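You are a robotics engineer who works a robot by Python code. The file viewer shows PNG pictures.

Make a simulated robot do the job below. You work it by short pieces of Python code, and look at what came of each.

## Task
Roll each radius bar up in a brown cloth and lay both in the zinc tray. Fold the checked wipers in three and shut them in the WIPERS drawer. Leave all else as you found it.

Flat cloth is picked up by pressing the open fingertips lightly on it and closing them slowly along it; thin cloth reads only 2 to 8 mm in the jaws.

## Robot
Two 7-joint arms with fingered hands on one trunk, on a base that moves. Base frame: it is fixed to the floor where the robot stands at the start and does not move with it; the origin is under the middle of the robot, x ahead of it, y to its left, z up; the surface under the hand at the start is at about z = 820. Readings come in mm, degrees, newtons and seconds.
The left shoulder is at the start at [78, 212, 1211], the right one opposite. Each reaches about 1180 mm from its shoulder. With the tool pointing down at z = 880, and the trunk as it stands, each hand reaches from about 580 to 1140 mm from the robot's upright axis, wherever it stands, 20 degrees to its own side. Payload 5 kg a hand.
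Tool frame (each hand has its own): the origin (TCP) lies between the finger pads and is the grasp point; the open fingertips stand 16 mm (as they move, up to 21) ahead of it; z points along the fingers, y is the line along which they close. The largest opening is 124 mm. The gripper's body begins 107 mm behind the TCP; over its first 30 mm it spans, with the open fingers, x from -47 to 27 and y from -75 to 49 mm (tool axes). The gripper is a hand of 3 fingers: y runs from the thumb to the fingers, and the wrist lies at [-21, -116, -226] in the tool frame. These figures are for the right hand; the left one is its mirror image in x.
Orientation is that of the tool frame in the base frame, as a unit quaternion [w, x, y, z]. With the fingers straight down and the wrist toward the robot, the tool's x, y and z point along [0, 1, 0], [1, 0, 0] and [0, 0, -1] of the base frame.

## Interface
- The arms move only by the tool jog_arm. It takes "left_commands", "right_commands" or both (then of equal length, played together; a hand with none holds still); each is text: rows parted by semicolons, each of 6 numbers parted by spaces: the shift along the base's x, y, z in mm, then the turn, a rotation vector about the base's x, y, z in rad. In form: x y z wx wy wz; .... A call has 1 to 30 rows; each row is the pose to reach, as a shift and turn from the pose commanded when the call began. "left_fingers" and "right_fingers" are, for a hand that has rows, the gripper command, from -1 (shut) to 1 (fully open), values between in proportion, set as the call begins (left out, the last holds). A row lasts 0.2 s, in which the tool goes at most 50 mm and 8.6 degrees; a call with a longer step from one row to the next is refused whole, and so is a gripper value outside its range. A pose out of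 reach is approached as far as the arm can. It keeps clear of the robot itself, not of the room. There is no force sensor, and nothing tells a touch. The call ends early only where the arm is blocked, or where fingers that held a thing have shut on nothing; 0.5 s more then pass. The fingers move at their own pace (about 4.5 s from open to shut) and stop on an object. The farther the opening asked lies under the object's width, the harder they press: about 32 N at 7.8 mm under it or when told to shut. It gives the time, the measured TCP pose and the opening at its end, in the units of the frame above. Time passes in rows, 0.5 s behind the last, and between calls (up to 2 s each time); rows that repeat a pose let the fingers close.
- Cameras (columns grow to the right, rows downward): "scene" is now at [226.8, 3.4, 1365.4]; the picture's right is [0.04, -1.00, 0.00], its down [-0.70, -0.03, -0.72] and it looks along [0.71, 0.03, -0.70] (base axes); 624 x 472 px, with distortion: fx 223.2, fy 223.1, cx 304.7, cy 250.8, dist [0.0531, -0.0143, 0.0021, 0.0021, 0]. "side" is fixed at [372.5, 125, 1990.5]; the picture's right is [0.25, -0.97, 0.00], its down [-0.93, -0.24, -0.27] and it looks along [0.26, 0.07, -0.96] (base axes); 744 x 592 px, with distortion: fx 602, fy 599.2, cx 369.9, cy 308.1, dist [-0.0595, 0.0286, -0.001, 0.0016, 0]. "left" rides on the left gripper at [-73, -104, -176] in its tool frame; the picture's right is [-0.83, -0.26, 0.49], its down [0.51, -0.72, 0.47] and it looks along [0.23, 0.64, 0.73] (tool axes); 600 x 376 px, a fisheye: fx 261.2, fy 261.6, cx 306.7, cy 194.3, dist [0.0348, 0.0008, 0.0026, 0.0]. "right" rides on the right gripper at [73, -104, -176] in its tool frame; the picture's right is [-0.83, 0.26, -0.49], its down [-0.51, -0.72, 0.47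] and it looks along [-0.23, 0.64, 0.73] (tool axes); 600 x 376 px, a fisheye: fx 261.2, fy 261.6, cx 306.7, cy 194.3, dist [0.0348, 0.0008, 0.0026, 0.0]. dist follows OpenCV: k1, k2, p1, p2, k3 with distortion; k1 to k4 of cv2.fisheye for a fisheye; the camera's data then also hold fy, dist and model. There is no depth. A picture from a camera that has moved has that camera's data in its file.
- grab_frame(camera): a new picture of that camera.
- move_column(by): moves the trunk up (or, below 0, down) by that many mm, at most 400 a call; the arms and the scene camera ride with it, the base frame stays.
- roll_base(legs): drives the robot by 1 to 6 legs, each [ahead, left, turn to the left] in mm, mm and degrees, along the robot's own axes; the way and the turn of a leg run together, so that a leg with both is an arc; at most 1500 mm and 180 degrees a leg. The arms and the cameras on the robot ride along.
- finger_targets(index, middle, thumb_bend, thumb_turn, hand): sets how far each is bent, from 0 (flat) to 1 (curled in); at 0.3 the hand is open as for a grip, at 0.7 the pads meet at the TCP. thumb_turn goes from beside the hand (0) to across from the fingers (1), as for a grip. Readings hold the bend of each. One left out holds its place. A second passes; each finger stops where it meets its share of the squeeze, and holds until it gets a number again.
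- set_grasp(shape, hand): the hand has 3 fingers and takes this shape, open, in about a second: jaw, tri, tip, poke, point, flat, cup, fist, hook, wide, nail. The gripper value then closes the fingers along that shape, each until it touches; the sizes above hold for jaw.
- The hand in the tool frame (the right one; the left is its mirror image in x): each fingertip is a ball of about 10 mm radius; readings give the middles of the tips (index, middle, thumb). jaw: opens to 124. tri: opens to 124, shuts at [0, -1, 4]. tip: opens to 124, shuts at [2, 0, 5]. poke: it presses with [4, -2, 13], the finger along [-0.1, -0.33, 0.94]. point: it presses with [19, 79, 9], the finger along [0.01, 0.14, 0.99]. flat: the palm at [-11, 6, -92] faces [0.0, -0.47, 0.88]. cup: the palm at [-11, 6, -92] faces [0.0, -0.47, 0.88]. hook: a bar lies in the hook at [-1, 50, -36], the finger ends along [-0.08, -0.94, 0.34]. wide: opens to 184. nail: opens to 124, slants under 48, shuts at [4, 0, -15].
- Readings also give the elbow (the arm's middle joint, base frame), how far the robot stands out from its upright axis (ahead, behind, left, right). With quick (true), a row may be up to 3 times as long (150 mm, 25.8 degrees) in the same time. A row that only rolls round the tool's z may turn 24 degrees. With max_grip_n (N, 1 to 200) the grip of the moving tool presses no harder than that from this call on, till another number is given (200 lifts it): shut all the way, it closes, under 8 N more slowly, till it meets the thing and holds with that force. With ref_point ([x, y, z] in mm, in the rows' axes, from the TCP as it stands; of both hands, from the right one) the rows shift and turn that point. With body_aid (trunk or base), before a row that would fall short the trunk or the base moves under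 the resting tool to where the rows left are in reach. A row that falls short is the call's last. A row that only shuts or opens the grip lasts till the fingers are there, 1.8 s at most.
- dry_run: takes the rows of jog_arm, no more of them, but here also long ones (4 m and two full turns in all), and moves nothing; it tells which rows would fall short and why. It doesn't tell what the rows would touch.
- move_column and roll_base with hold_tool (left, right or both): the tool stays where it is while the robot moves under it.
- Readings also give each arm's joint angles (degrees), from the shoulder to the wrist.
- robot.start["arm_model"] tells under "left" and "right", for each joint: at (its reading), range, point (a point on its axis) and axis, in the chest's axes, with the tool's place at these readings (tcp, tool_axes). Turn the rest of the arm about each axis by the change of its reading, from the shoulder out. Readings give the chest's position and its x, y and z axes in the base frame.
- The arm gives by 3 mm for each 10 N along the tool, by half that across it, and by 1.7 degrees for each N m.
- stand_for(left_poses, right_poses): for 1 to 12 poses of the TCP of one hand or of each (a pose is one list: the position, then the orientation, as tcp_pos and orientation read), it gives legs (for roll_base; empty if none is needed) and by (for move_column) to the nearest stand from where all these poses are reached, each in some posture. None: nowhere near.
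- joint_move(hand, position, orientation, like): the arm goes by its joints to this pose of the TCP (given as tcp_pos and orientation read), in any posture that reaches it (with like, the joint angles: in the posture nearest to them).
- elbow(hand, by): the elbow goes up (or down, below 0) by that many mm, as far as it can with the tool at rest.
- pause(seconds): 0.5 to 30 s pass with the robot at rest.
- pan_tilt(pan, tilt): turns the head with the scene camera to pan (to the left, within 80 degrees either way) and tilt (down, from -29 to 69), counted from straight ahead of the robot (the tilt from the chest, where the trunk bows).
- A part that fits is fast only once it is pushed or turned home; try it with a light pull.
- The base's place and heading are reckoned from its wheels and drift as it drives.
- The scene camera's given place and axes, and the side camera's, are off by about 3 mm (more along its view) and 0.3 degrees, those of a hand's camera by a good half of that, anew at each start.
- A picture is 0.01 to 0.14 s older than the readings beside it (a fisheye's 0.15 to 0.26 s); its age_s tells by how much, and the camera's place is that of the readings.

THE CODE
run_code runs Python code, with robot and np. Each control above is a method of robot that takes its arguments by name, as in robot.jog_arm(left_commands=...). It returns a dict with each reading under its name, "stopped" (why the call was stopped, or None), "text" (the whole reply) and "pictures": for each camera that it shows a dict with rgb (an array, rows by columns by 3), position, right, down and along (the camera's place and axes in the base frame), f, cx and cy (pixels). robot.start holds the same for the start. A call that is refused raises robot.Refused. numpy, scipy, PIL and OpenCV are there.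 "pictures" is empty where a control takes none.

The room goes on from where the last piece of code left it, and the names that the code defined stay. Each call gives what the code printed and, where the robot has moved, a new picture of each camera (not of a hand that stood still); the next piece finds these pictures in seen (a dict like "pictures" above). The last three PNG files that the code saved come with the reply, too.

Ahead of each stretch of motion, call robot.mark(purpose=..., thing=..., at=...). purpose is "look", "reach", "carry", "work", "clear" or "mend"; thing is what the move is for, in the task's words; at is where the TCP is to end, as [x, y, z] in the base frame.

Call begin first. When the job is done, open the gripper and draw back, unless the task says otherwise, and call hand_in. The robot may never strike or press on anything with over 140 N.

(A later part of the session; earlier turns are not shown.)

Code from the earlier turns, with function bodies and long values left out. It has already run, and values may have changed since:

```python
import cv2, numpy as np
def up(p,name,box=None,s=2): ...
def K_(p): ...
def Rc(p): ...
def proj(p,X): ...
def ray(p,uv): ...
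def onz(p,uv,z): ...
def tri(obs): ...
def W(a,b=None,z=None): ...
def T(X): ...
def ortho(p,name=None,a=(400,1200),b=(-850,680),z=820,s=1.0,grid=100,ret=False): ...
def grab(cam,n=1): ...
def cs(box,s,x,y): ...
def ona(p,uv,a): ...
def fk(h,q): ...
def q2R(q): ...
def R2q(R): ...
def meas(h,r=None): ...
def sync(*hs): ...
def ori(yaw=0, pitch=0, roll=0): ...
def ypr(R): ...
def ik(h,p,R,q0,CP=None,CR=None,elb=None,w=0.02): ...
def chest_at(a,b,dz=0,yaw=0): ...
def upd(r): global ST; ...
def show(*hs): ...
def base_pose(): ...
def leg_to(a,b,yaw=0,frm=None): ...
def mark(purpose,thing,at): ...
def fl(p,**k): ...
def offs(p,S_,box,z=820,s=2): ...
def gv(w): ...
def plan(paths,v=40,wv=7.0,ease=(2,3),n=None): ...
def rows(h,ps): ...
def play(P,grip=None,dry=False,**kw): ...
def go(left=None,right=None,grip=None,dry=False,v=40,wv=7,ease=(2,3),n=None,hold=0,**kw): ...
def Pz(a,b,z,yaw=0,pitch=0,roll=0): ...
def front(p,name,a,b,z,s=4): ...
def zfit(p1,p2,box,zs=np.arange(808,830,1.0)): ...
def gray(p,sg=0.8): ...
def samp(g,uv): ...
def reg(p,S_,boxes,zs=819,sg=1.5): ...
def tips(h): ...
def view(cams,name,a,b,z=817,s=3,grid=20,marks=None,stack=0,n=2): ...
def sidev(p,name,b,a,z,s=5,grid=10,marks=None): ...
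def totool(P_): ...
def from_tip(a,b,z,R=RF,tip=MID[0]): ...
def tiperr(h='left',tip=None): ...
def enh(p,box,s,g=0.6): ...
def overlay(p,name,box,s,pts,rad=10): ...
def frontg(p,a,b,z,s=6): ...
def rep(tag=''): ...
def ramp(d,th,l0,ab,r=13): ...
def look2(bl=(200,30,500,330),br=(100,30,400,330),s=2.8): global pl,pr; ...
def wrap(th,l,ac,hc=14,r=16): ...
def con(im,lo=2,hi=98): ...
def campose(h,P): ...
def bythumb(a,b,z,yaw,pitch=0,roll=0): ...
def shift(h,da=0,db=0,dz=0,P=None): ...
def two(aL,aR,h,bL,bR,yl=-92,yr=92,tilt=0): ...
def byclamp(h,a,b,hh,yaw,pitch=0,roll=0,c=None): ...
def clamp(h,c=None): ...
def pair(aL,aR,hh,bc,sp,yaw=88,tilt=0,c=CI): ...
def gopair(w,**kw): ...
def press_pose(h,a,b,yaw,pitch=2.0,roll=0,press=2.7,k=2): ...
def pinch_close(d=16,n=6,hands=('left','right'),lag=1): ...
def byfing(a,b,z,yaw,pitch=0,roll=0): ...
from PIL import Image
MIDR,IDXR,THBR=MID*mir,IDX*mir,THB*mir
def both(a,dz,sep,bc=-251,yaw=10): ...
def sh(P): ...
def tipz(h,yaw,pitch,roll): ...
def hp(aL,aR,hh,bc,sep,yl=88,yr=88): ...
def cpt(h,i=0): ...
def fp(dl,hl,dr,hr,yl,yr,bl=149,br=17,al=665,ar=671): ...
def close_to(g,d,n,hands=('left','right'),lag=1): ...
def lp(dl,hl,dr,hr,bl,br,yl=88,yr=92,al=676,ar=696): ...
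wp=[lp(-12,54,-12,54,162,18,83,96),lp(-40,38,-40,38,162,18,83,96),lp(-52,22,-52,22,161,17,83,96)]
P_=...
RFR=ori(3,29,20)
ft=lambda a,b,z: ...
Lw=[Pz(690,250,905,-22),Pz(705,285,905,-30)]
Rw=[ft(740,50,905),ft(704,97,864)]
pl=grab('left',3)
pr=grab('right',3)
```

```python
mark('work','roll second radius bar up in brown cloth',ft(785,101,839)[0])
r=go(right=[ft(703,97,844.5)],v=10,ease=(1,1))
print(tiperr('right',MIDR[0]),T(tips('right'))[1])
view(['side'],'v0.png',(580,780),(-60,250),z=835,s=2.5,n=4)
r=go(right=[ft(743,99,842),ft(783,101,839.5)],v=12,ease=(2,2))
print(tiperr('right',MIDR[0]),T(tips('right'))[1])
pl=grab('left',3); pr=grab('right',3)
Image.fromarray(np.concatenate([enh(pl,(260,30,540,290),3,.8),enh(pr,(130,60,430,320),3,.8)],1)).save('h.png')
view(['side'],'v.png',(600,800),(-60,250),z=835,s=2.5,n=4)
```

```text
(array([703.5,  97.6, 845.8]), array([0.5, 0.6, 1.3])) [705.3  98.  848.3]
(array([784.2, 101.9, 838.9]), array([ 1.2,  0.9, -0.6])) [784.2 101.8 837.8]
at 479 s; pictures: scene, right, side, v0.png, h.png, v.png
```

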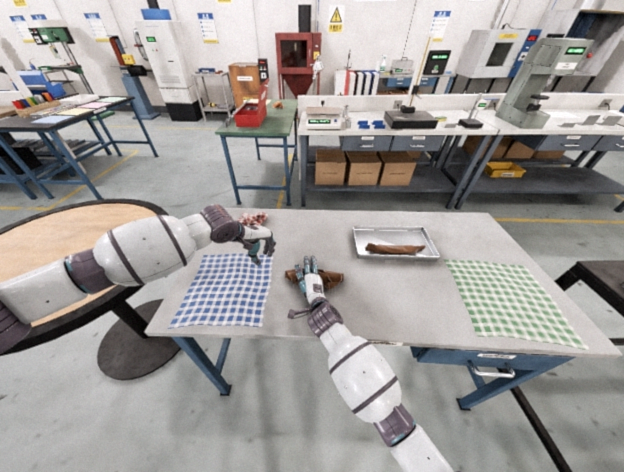

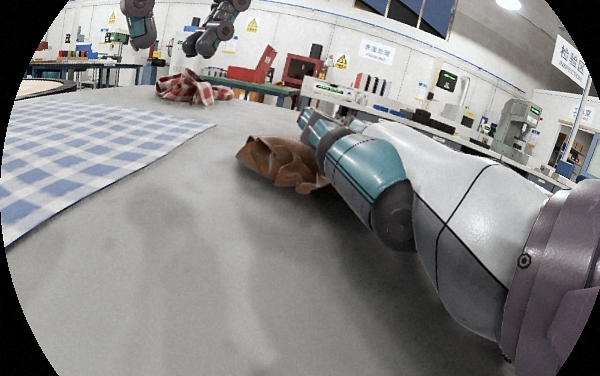

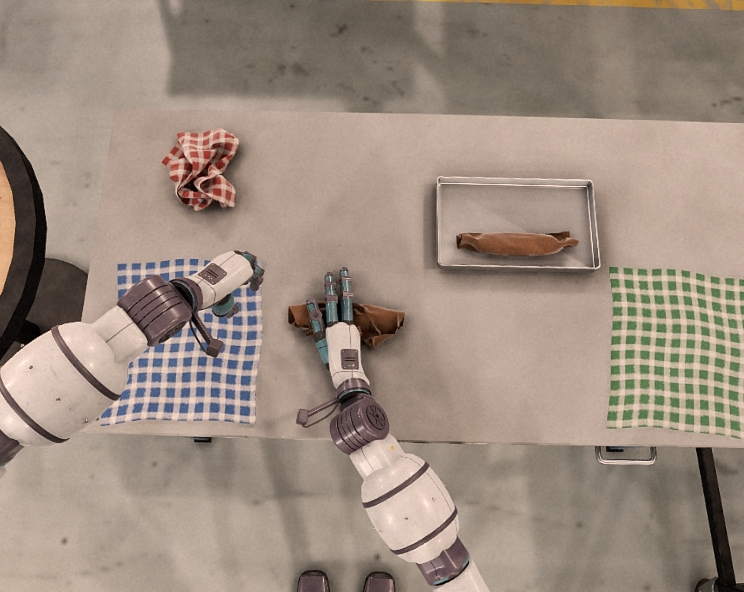

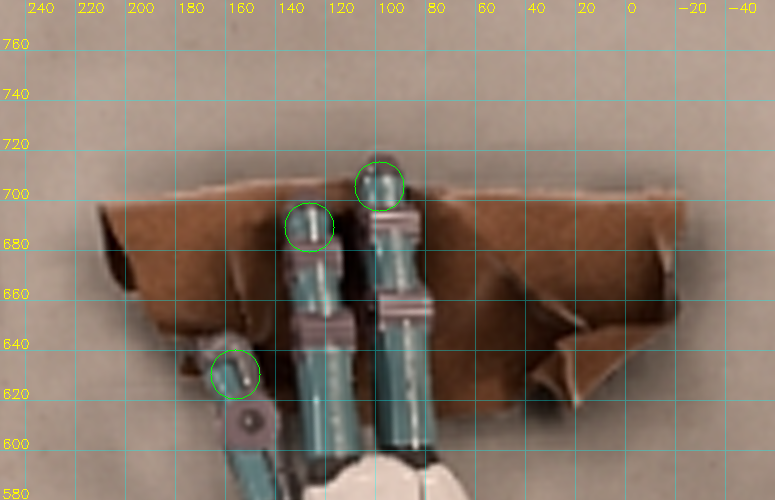

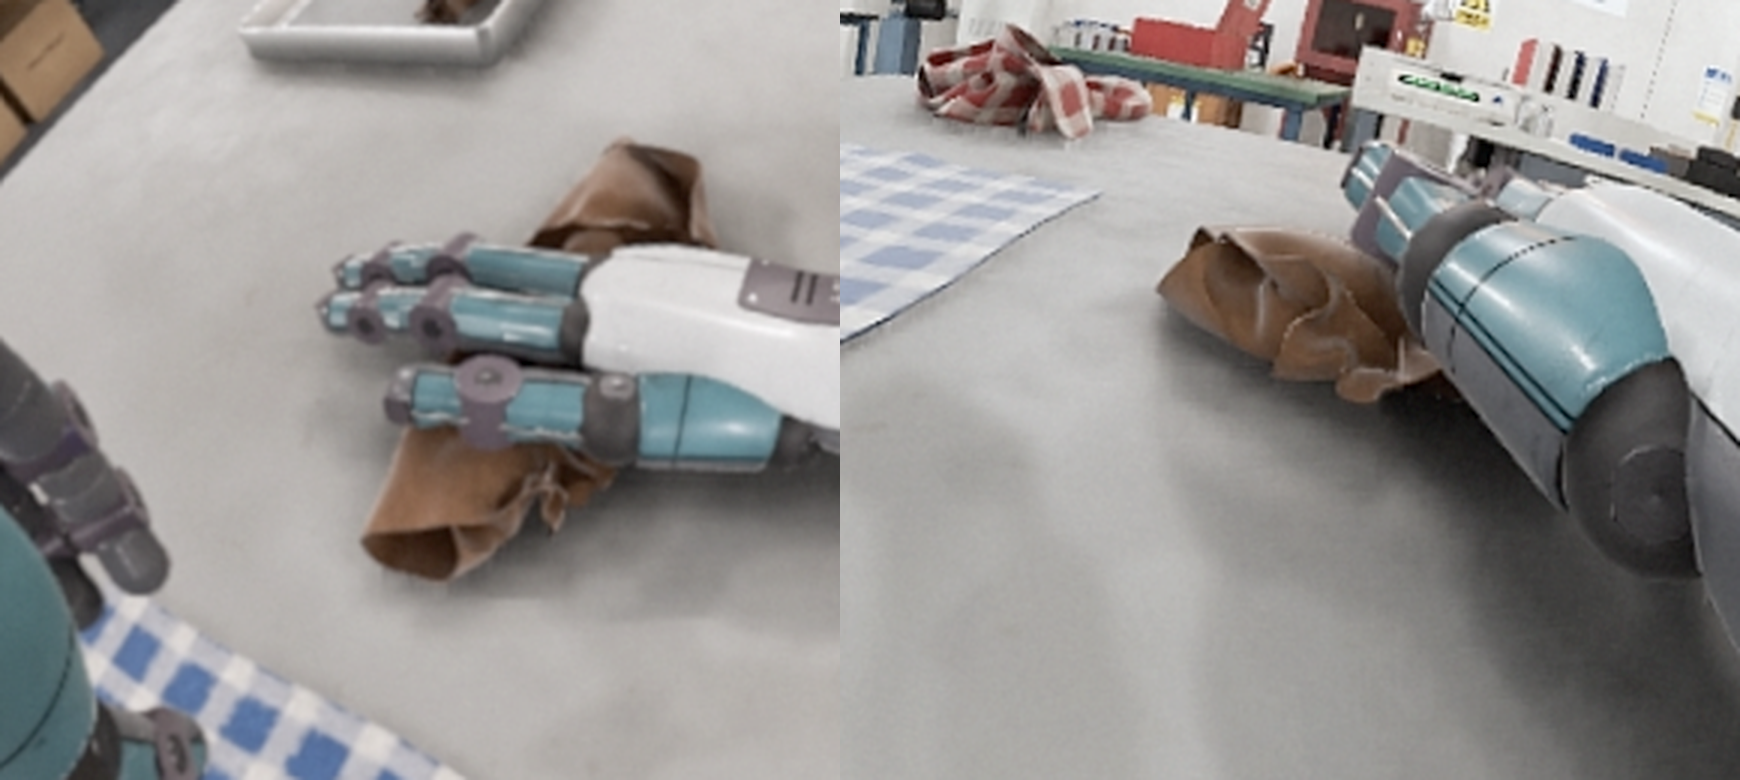

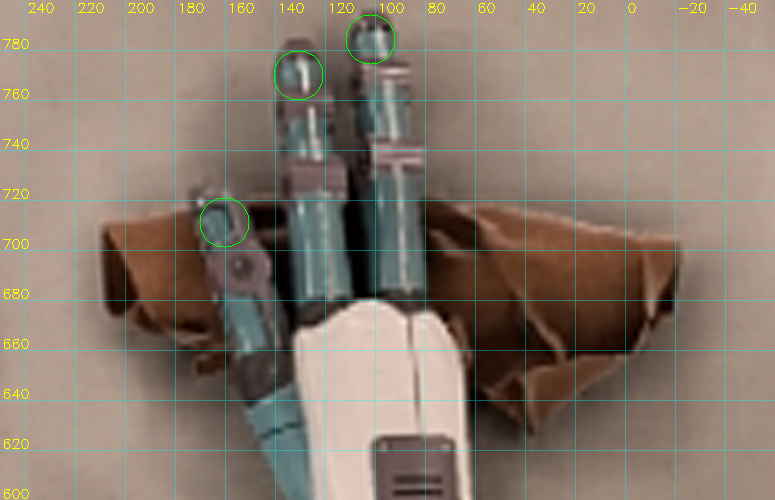

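```python
mark('mend','second radius bar in brown cloth',ft(712,97,868)[0])
r=go(right=[ft(781,101,862),ft(750,99,878),ft(712,97,872)],v=22,ease=(1,2))
pl=grab('left',4); pr=grab('right',4)
Image.fromarray(np.concatenate([enh(pl,(350,50,540,250),4.4,.7),enh(pr,(210,100,380,240),6.29,.7)[:880]],1)).save('h.png')
view(['side',pl],'v.png',(600,780),(-60,250),z=835,s=2.8,n=4)
```

```text
at 481 s; pictures: scene, right, side, h.png, v.png
```

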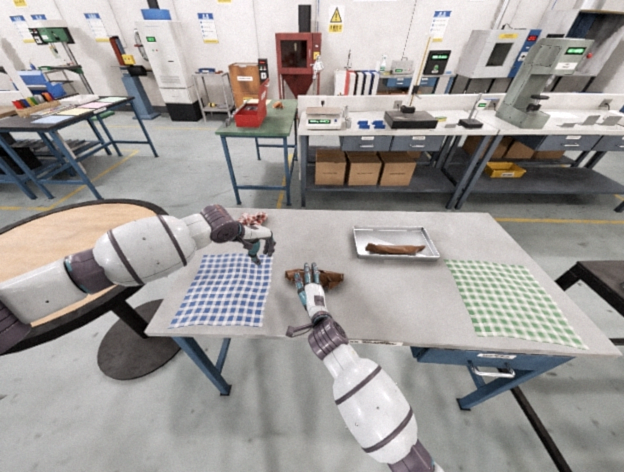

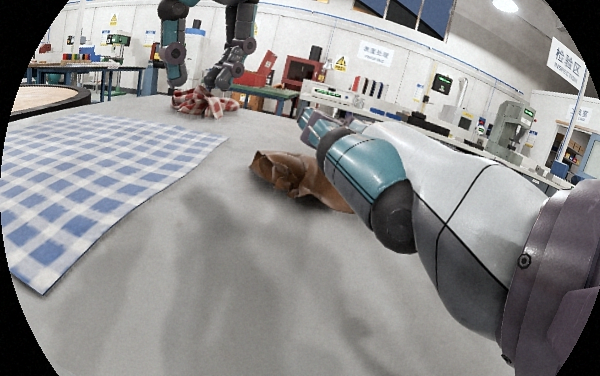

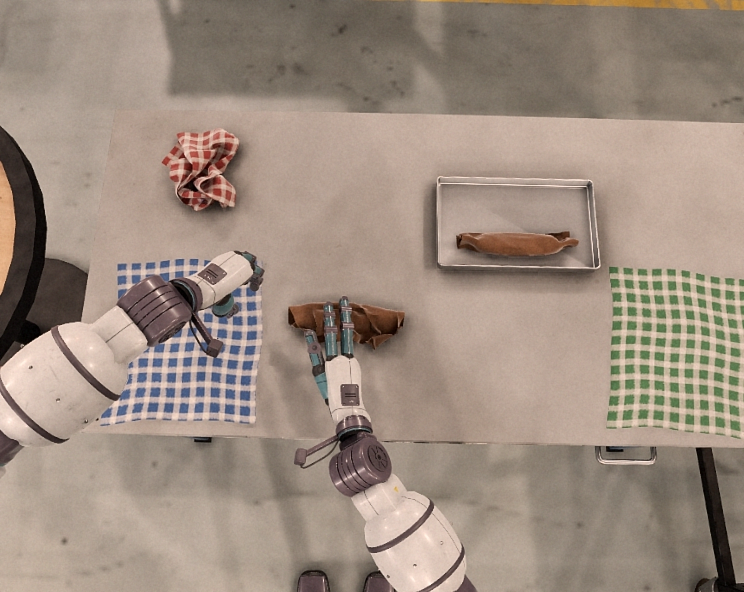

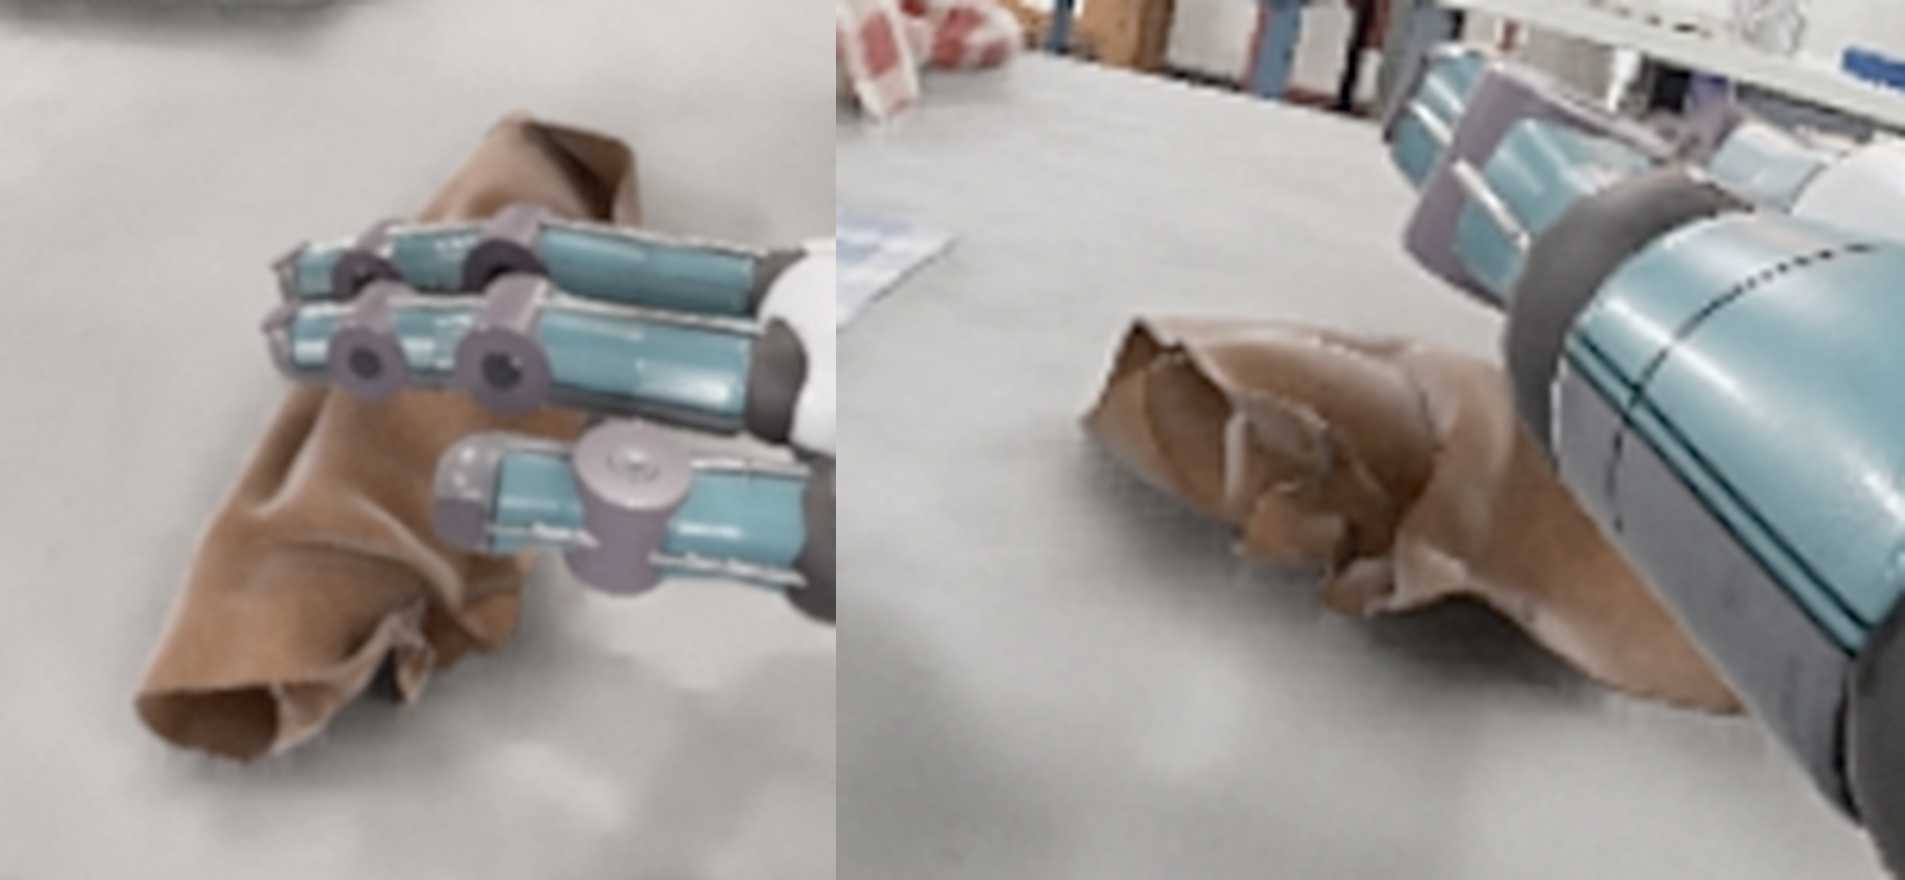

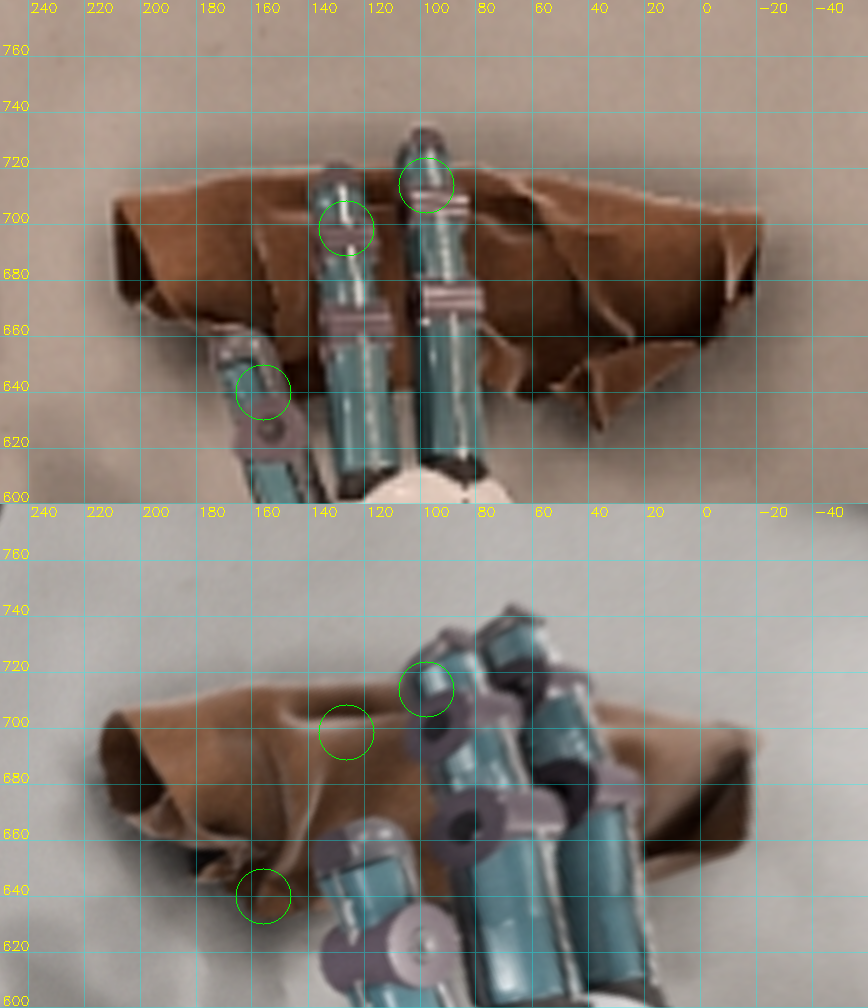

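```python
mark('work','roll second radius bar up in brown cloth',ft(772,100,836)[0])
r=go(right=[ft(712,97,841.5)],v=12,ease=(1,1))
print(tiperr('right',MIDR[0]),T(tips('right'))[1])
r=go(right=[ft(742,98.5,838),ft(772,100,835.5)],v=10,ease=(2,2))
print(tiperr('right',MIDR[0]),T(tips('right'))[1])
pl=grab('left',4); pr=grab('right',4)
Image.fromarray(np.concatenate([enh(pl,(330,50,520,250),4.4,.7),enh(pr,(210,100,380,240),6.29,.7)[:880]],1)).save('h.png')
view(['side'],'v.png',(620,800),(-60,250),z=835,s=2.8,n=4)
```

```text
(array([711.6,  97.7, 844. ]), array([-0.4,  0.7,  2.5])) [712.3  97.4 846.7]
(array([772.4, 100.4, 837.7]), array([0.4, 0.4, 2.2])) [772.1  98.5 838.6]
at 486 s; pictures: scene, right, side, h.png, v.png
```

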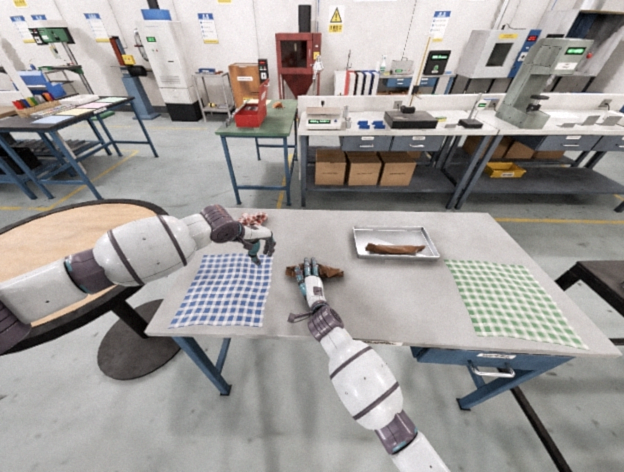

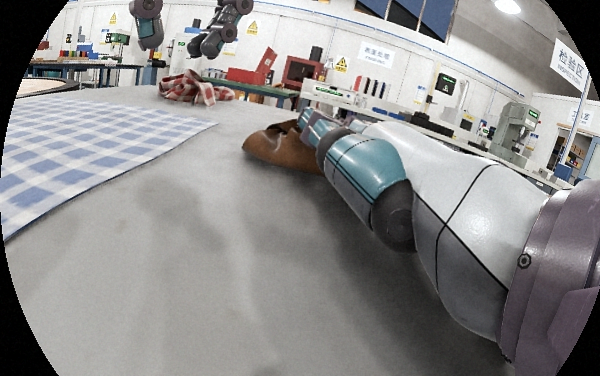

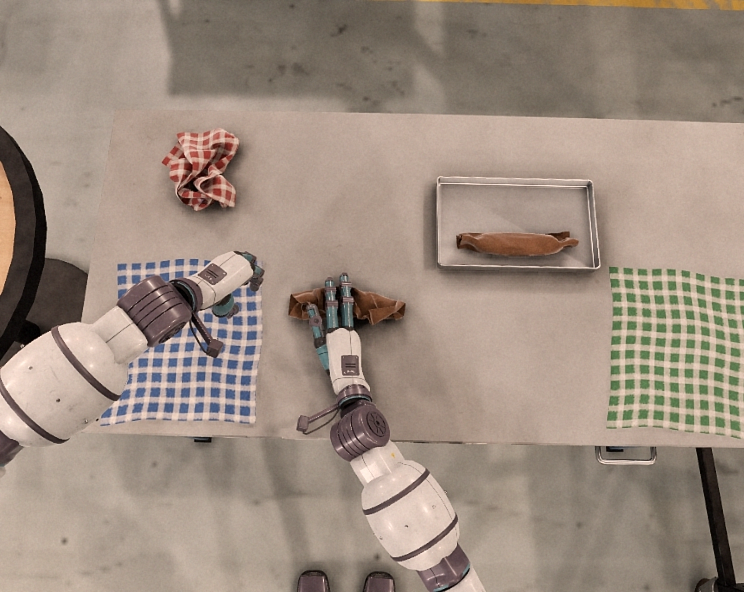

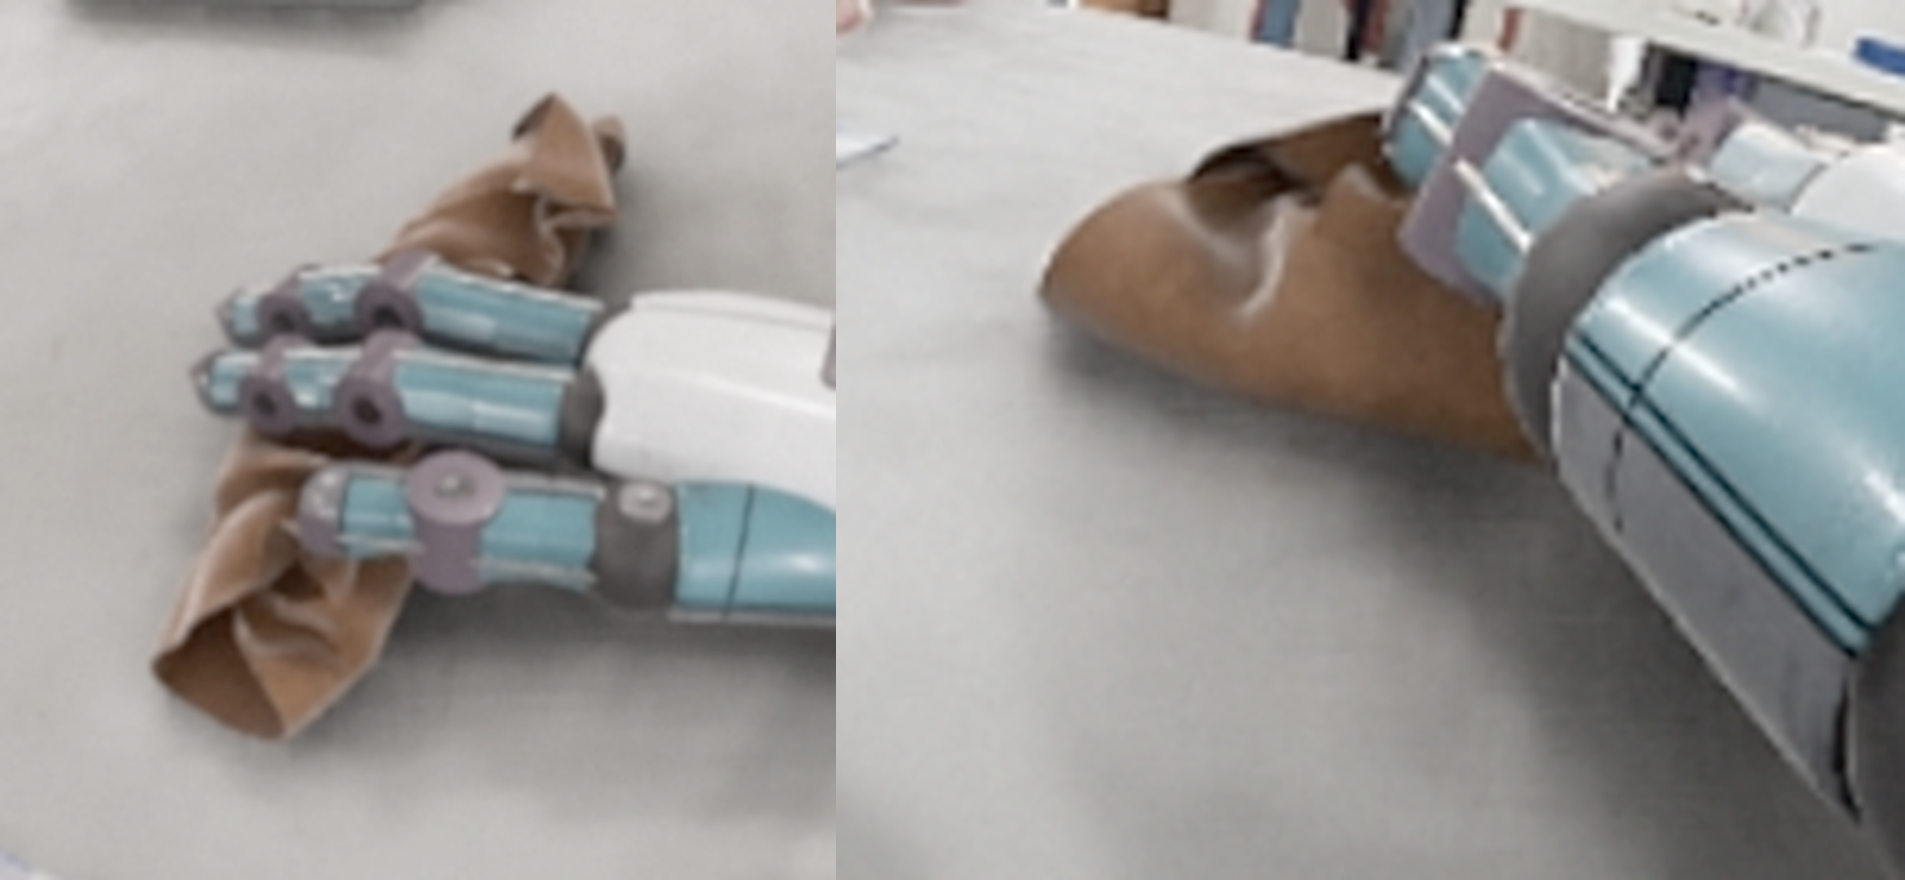

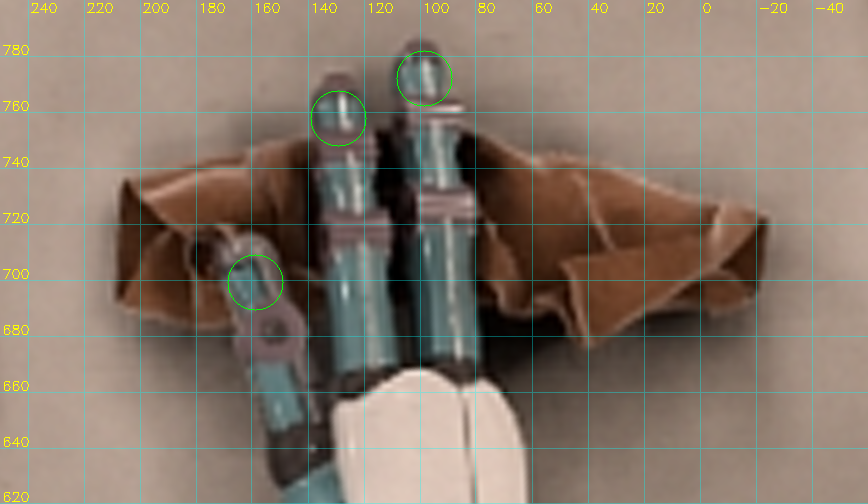

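```python
mark('clear','second radius bar in brown cloth',W(700,-10,900))
r=go(left=[Pz(700,270,905,-27),Pz(700,235,905,-18),Pz(700,205,902,-10)],right=[ft(772,100,866),Pz(675,70,850,6,14,10),Pz(700,-15,905,10)],v=35,wv=8,ease=(2,2))
r=upd(robot.set_grasp(shape='jaw',hand='right'))
pl=grab('left',5); pr=grab('right',5)
view(['side',pl,pr],'v.png',(650,780),(-60,250),z=835,s=3,stack=0,n=5)
look2((260,60,560,330),(40,60,340,330),2.9)
```

```text
at 490 s; pictures: scene, right, left, side, v.png, h.png
```

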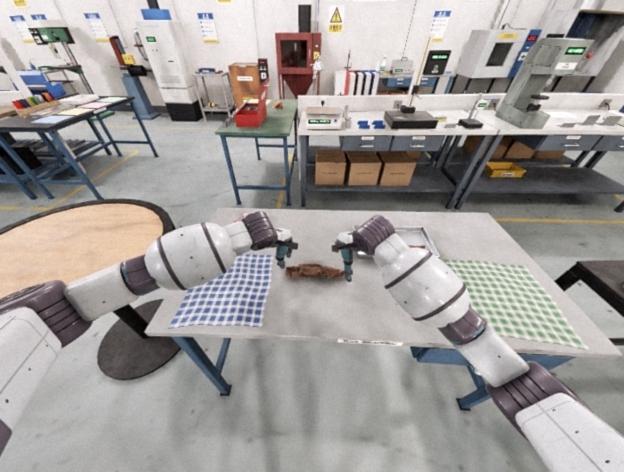

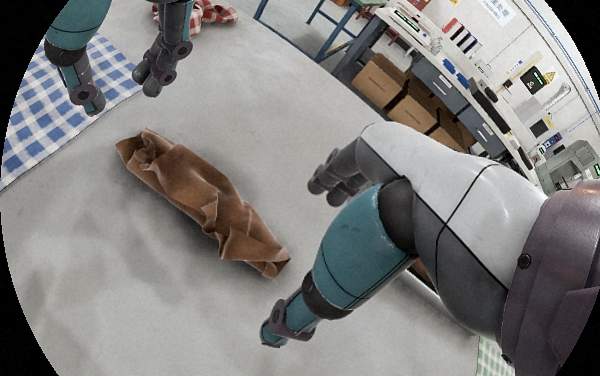

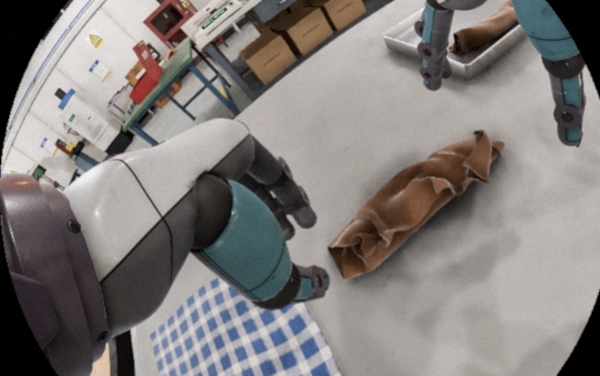

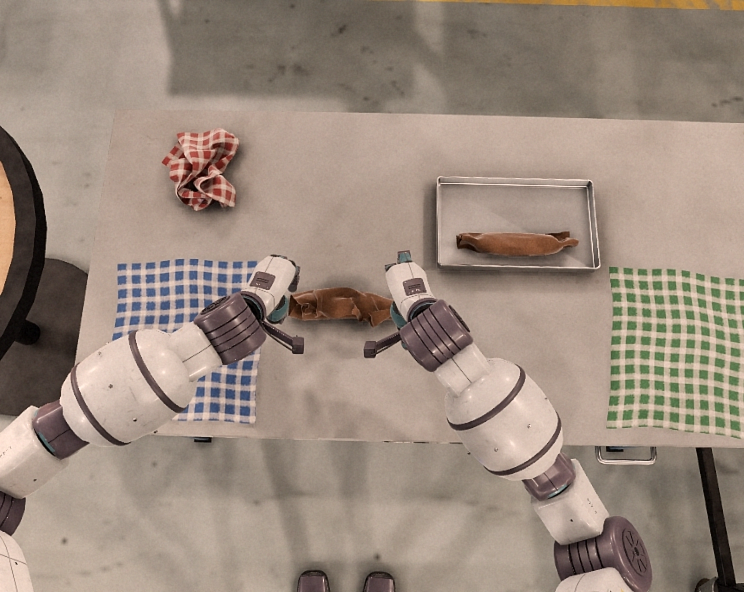

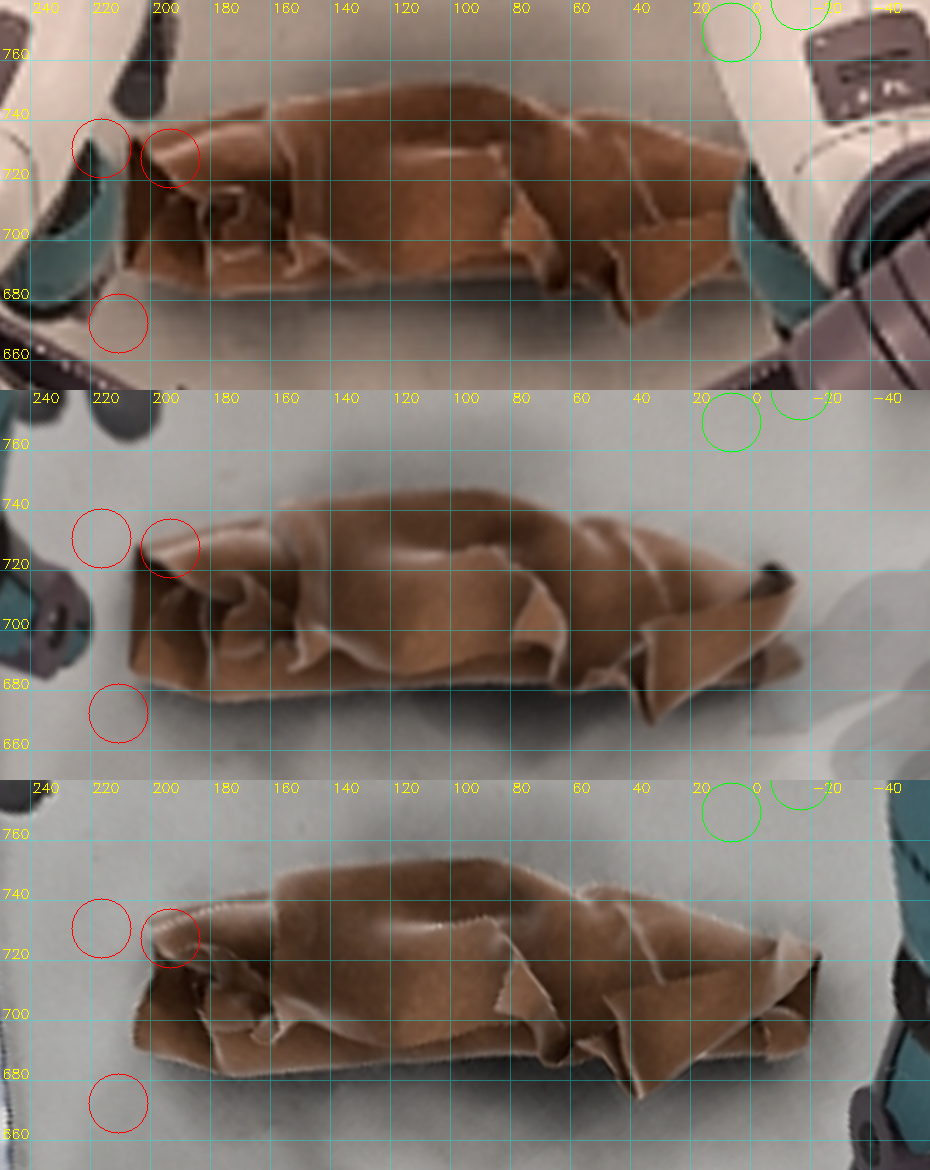

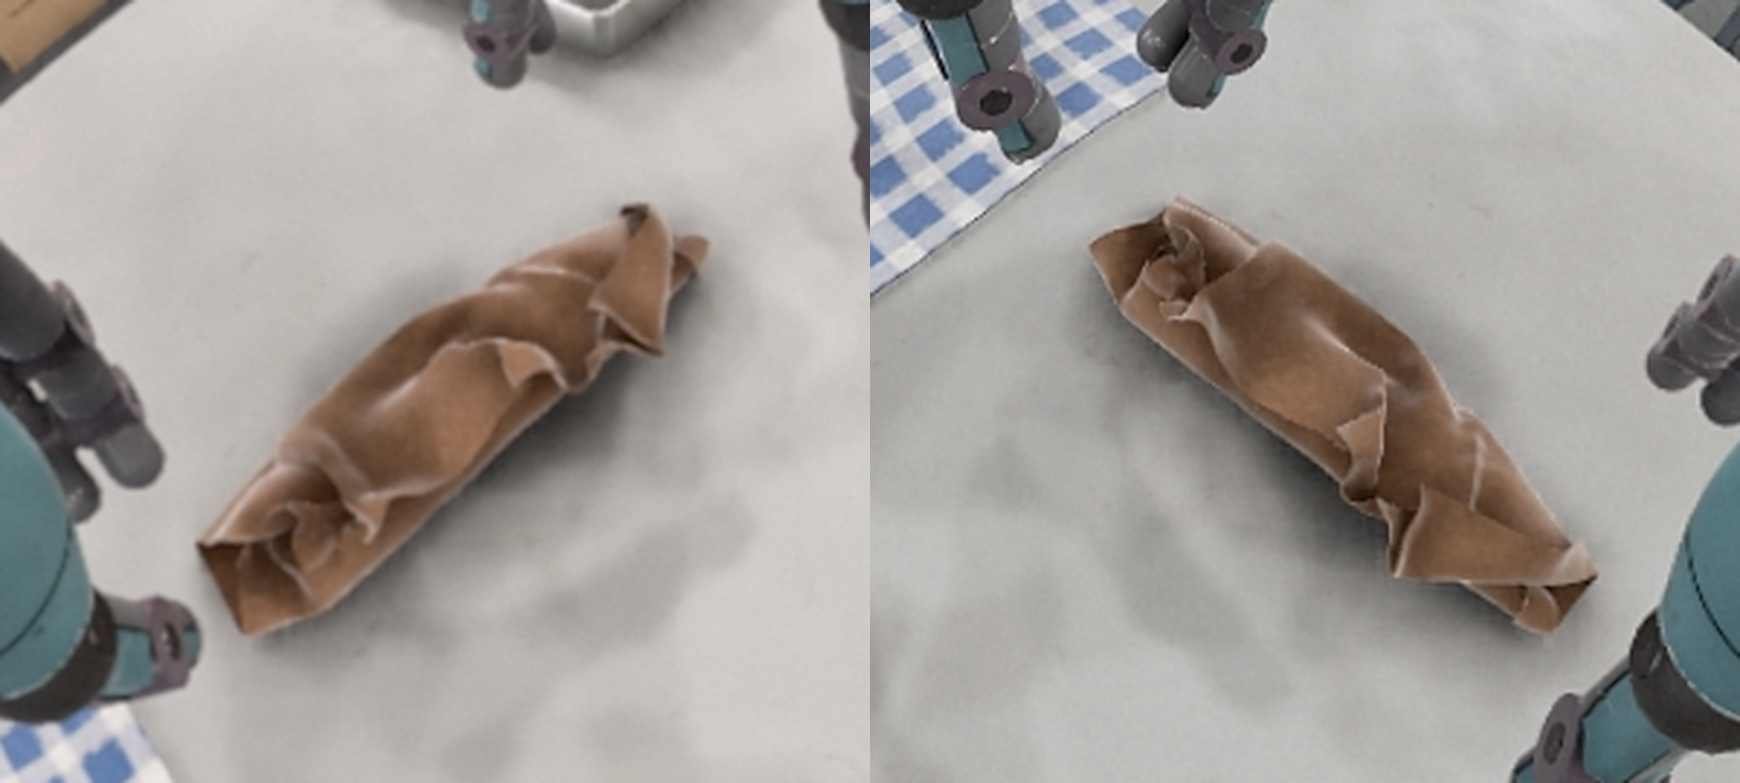

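```python
pl=grab('left',10); pr=grab('right',10); pc=grab('scene',10); ps=grab('side',10)
Image.fromarray(np.concatenate([enh(pl,(320,185,420,290),8,.7),enh(pr,(105,115,205,220),8,.7)],1)).save('h.png')
Image.fromarray(np.concatenate([enh(pl,(410,115,515,215),8,.7),enh(pr,(195,185,300,285),8,.7)],1)).save('h0.png')
up(pc,'c.png',(280,255,350,290),20)
```

```text
at 490 s; pictures: h.png, h0.png, c.png
```

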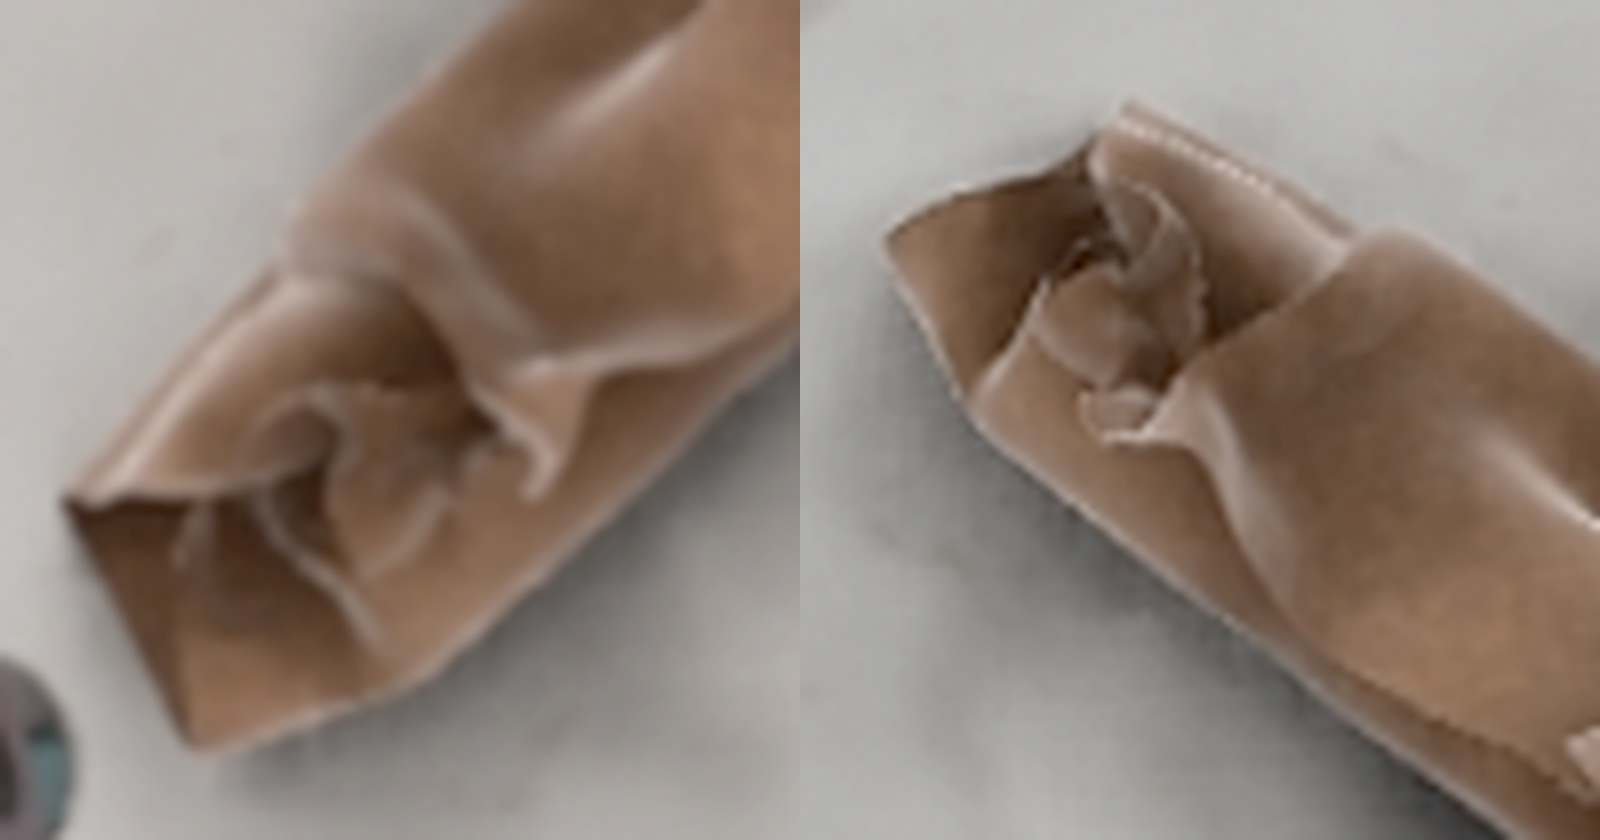

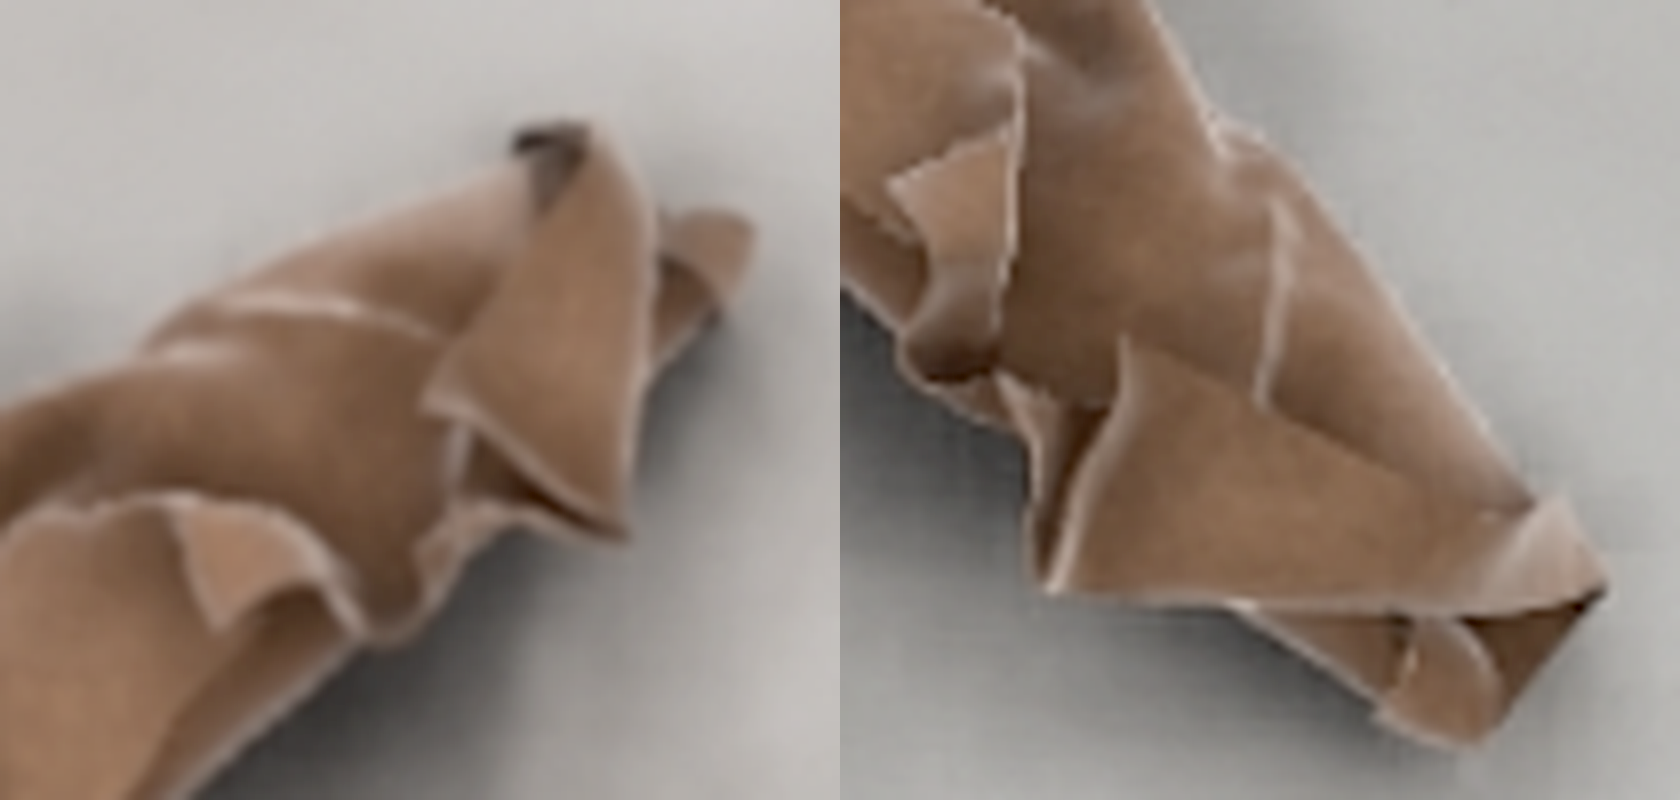

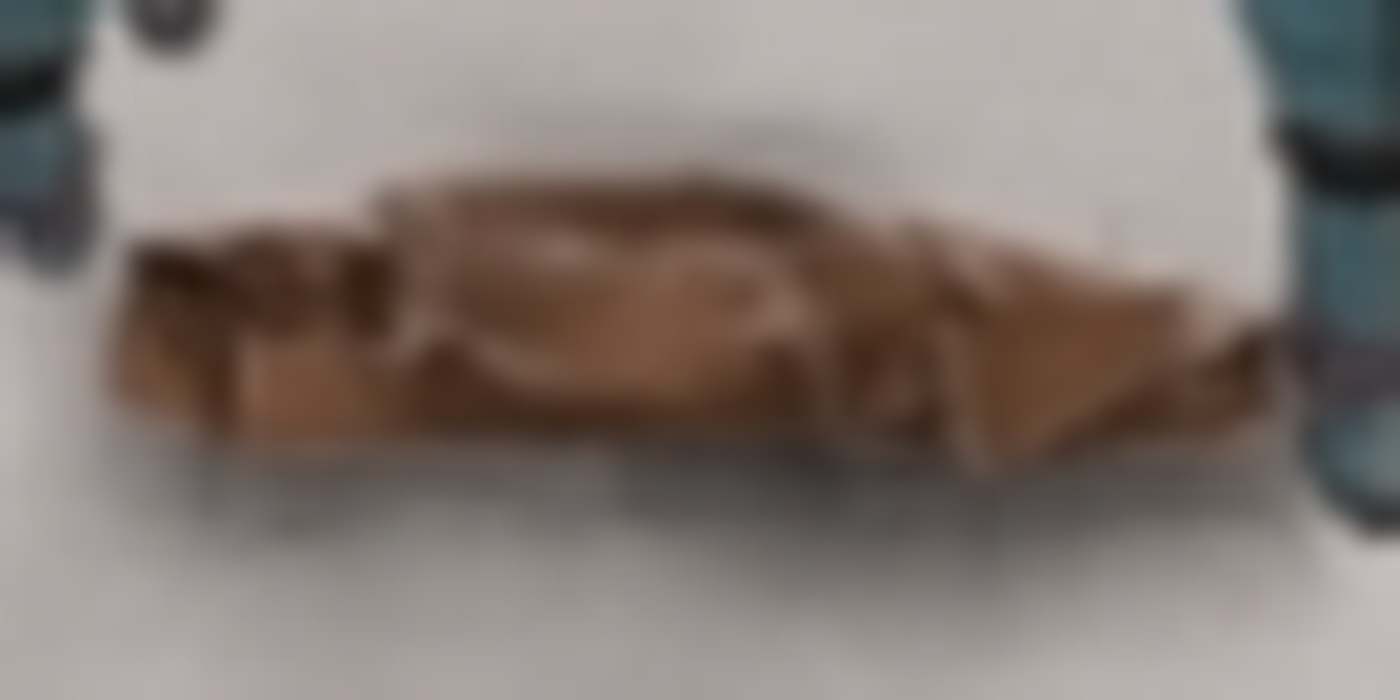

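```python
def shl(p,d=(6,0,4.8)):
    q=dict(p); q['position']=np.array(p['position'])+W(*d); return q
pts={'Rtip':((488.5,181.9),(221.3,258.8)),'Rcorner':((463.1,165.6),(230.6,227.5)),'midpleat':((437.5,193.5),(201.3,208.1)),'Lpleat':((386.9,247.1),(143.1,169.8)),'Lcrumple':((360,234.4),(149.4,139.4)),'Lend_near':((344.4,278.5),(115.6,145)),'Lend_far':((328,247.3),(146,128)),'Rend_far':((483,130.5),(290.5,258.8)),'pleat_rear':((457,194.6),(206,232))}
for k,(a_,b_) in pts.items():
    X_,e=tri([(shl(pl),np.array(a_)),(pr,np.array(b_))]); x=T(X_); print(k,x.round(0),'h',round(x[2]-822.3),np.round(e,1).tolist())
```

```text
Rtip [671.  36. 846.] h 24 [[0.5, 0.6], [0.5, -0.6]]
Rcorner [696.  47. 860.] h 38 [[0.4, 0.6], [0.5, -0.6]]
midpleat [698.  82. 848.] h 25 [[0.2, 0.3], [0.3, -0.3]]
Lpleat [689. 154. 845.] h 23 [[0.3, 0.6], [0.5, -0.5]]
Lcrumple [708. 166. 865.] h 43 [[-0.0, 0.1], [0.1, -0.0]]
Lend_near [696. 209. 828.] h 6 [[0.6, 1.0], [0.8, -0.8]]
Lend_far [742. 208. 823.] h 0 [[0.4, 0.8], [0.6, -0.6]]
Rend_far [732. -28. 819.] h -4 [[0.5, 0.7], [0.6, -0.6]]
pleat_rear [688.  64. 834.] h 12 [[0.7, 0.9], [0.8, -0.9]]
at 490 s; pictures: none, as the robot has not moved
```

```python
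c0=np.array([0,0,4.5])
def cp(h,a,b,hh,yaw,roll=0,pitch=0): return byclamp(h,a,b,hh,yaw,pitch,roll,c0)
print(tipz('right',90,0,10),tipz('right',90,0,-10))
mark('mend','second brown cloth, outer end',W(700,168,857))
Lw=[Pz(700,195,903,-45),Pz(699,175,890,-85),cp('left',698,169,58,-90)]
Rw=[Pz(696,-10,905,45),Pz(692,25,895,85),cp('right',690,36,58,90,-10)]
go(left=Lw,right=Rw,dry=True)
r=go(left=Lw,right=Rw,grip={'left':36,'right':36},n=16,ease=(2,3))
print(T(tips('left')),T(tips('right')))
look2((230,110,430,330),(170,110,370,330),4)
```

```text
[-1.3 -7.6 -3.1] [-4.2 -2.  -6.9]
DRY 15 every row is in reach
left fingertips at the last pose, as now bent (base frame): [[641.0, 293.0, 875.0], [664.0, 299.0, 875.0], [636.0, 351.0, 877.0]]
right fingertips at the last pose, as now bent (base frame): [[640.0, 258.0, 879.0], [663.0, 264.0, 882.0], [679.0, 120.0, 882.0]]
[[691.8 140.8 874.6]
 [715.  141.3 875. ]
 [699.5 198.  877. ]] [[682.3  63.3 878. ]
 [705.6  62.7 882.4]
 [690.7   7.5 881.2]]
at 493 s; pictures: scene, right, left, side, h.png
```

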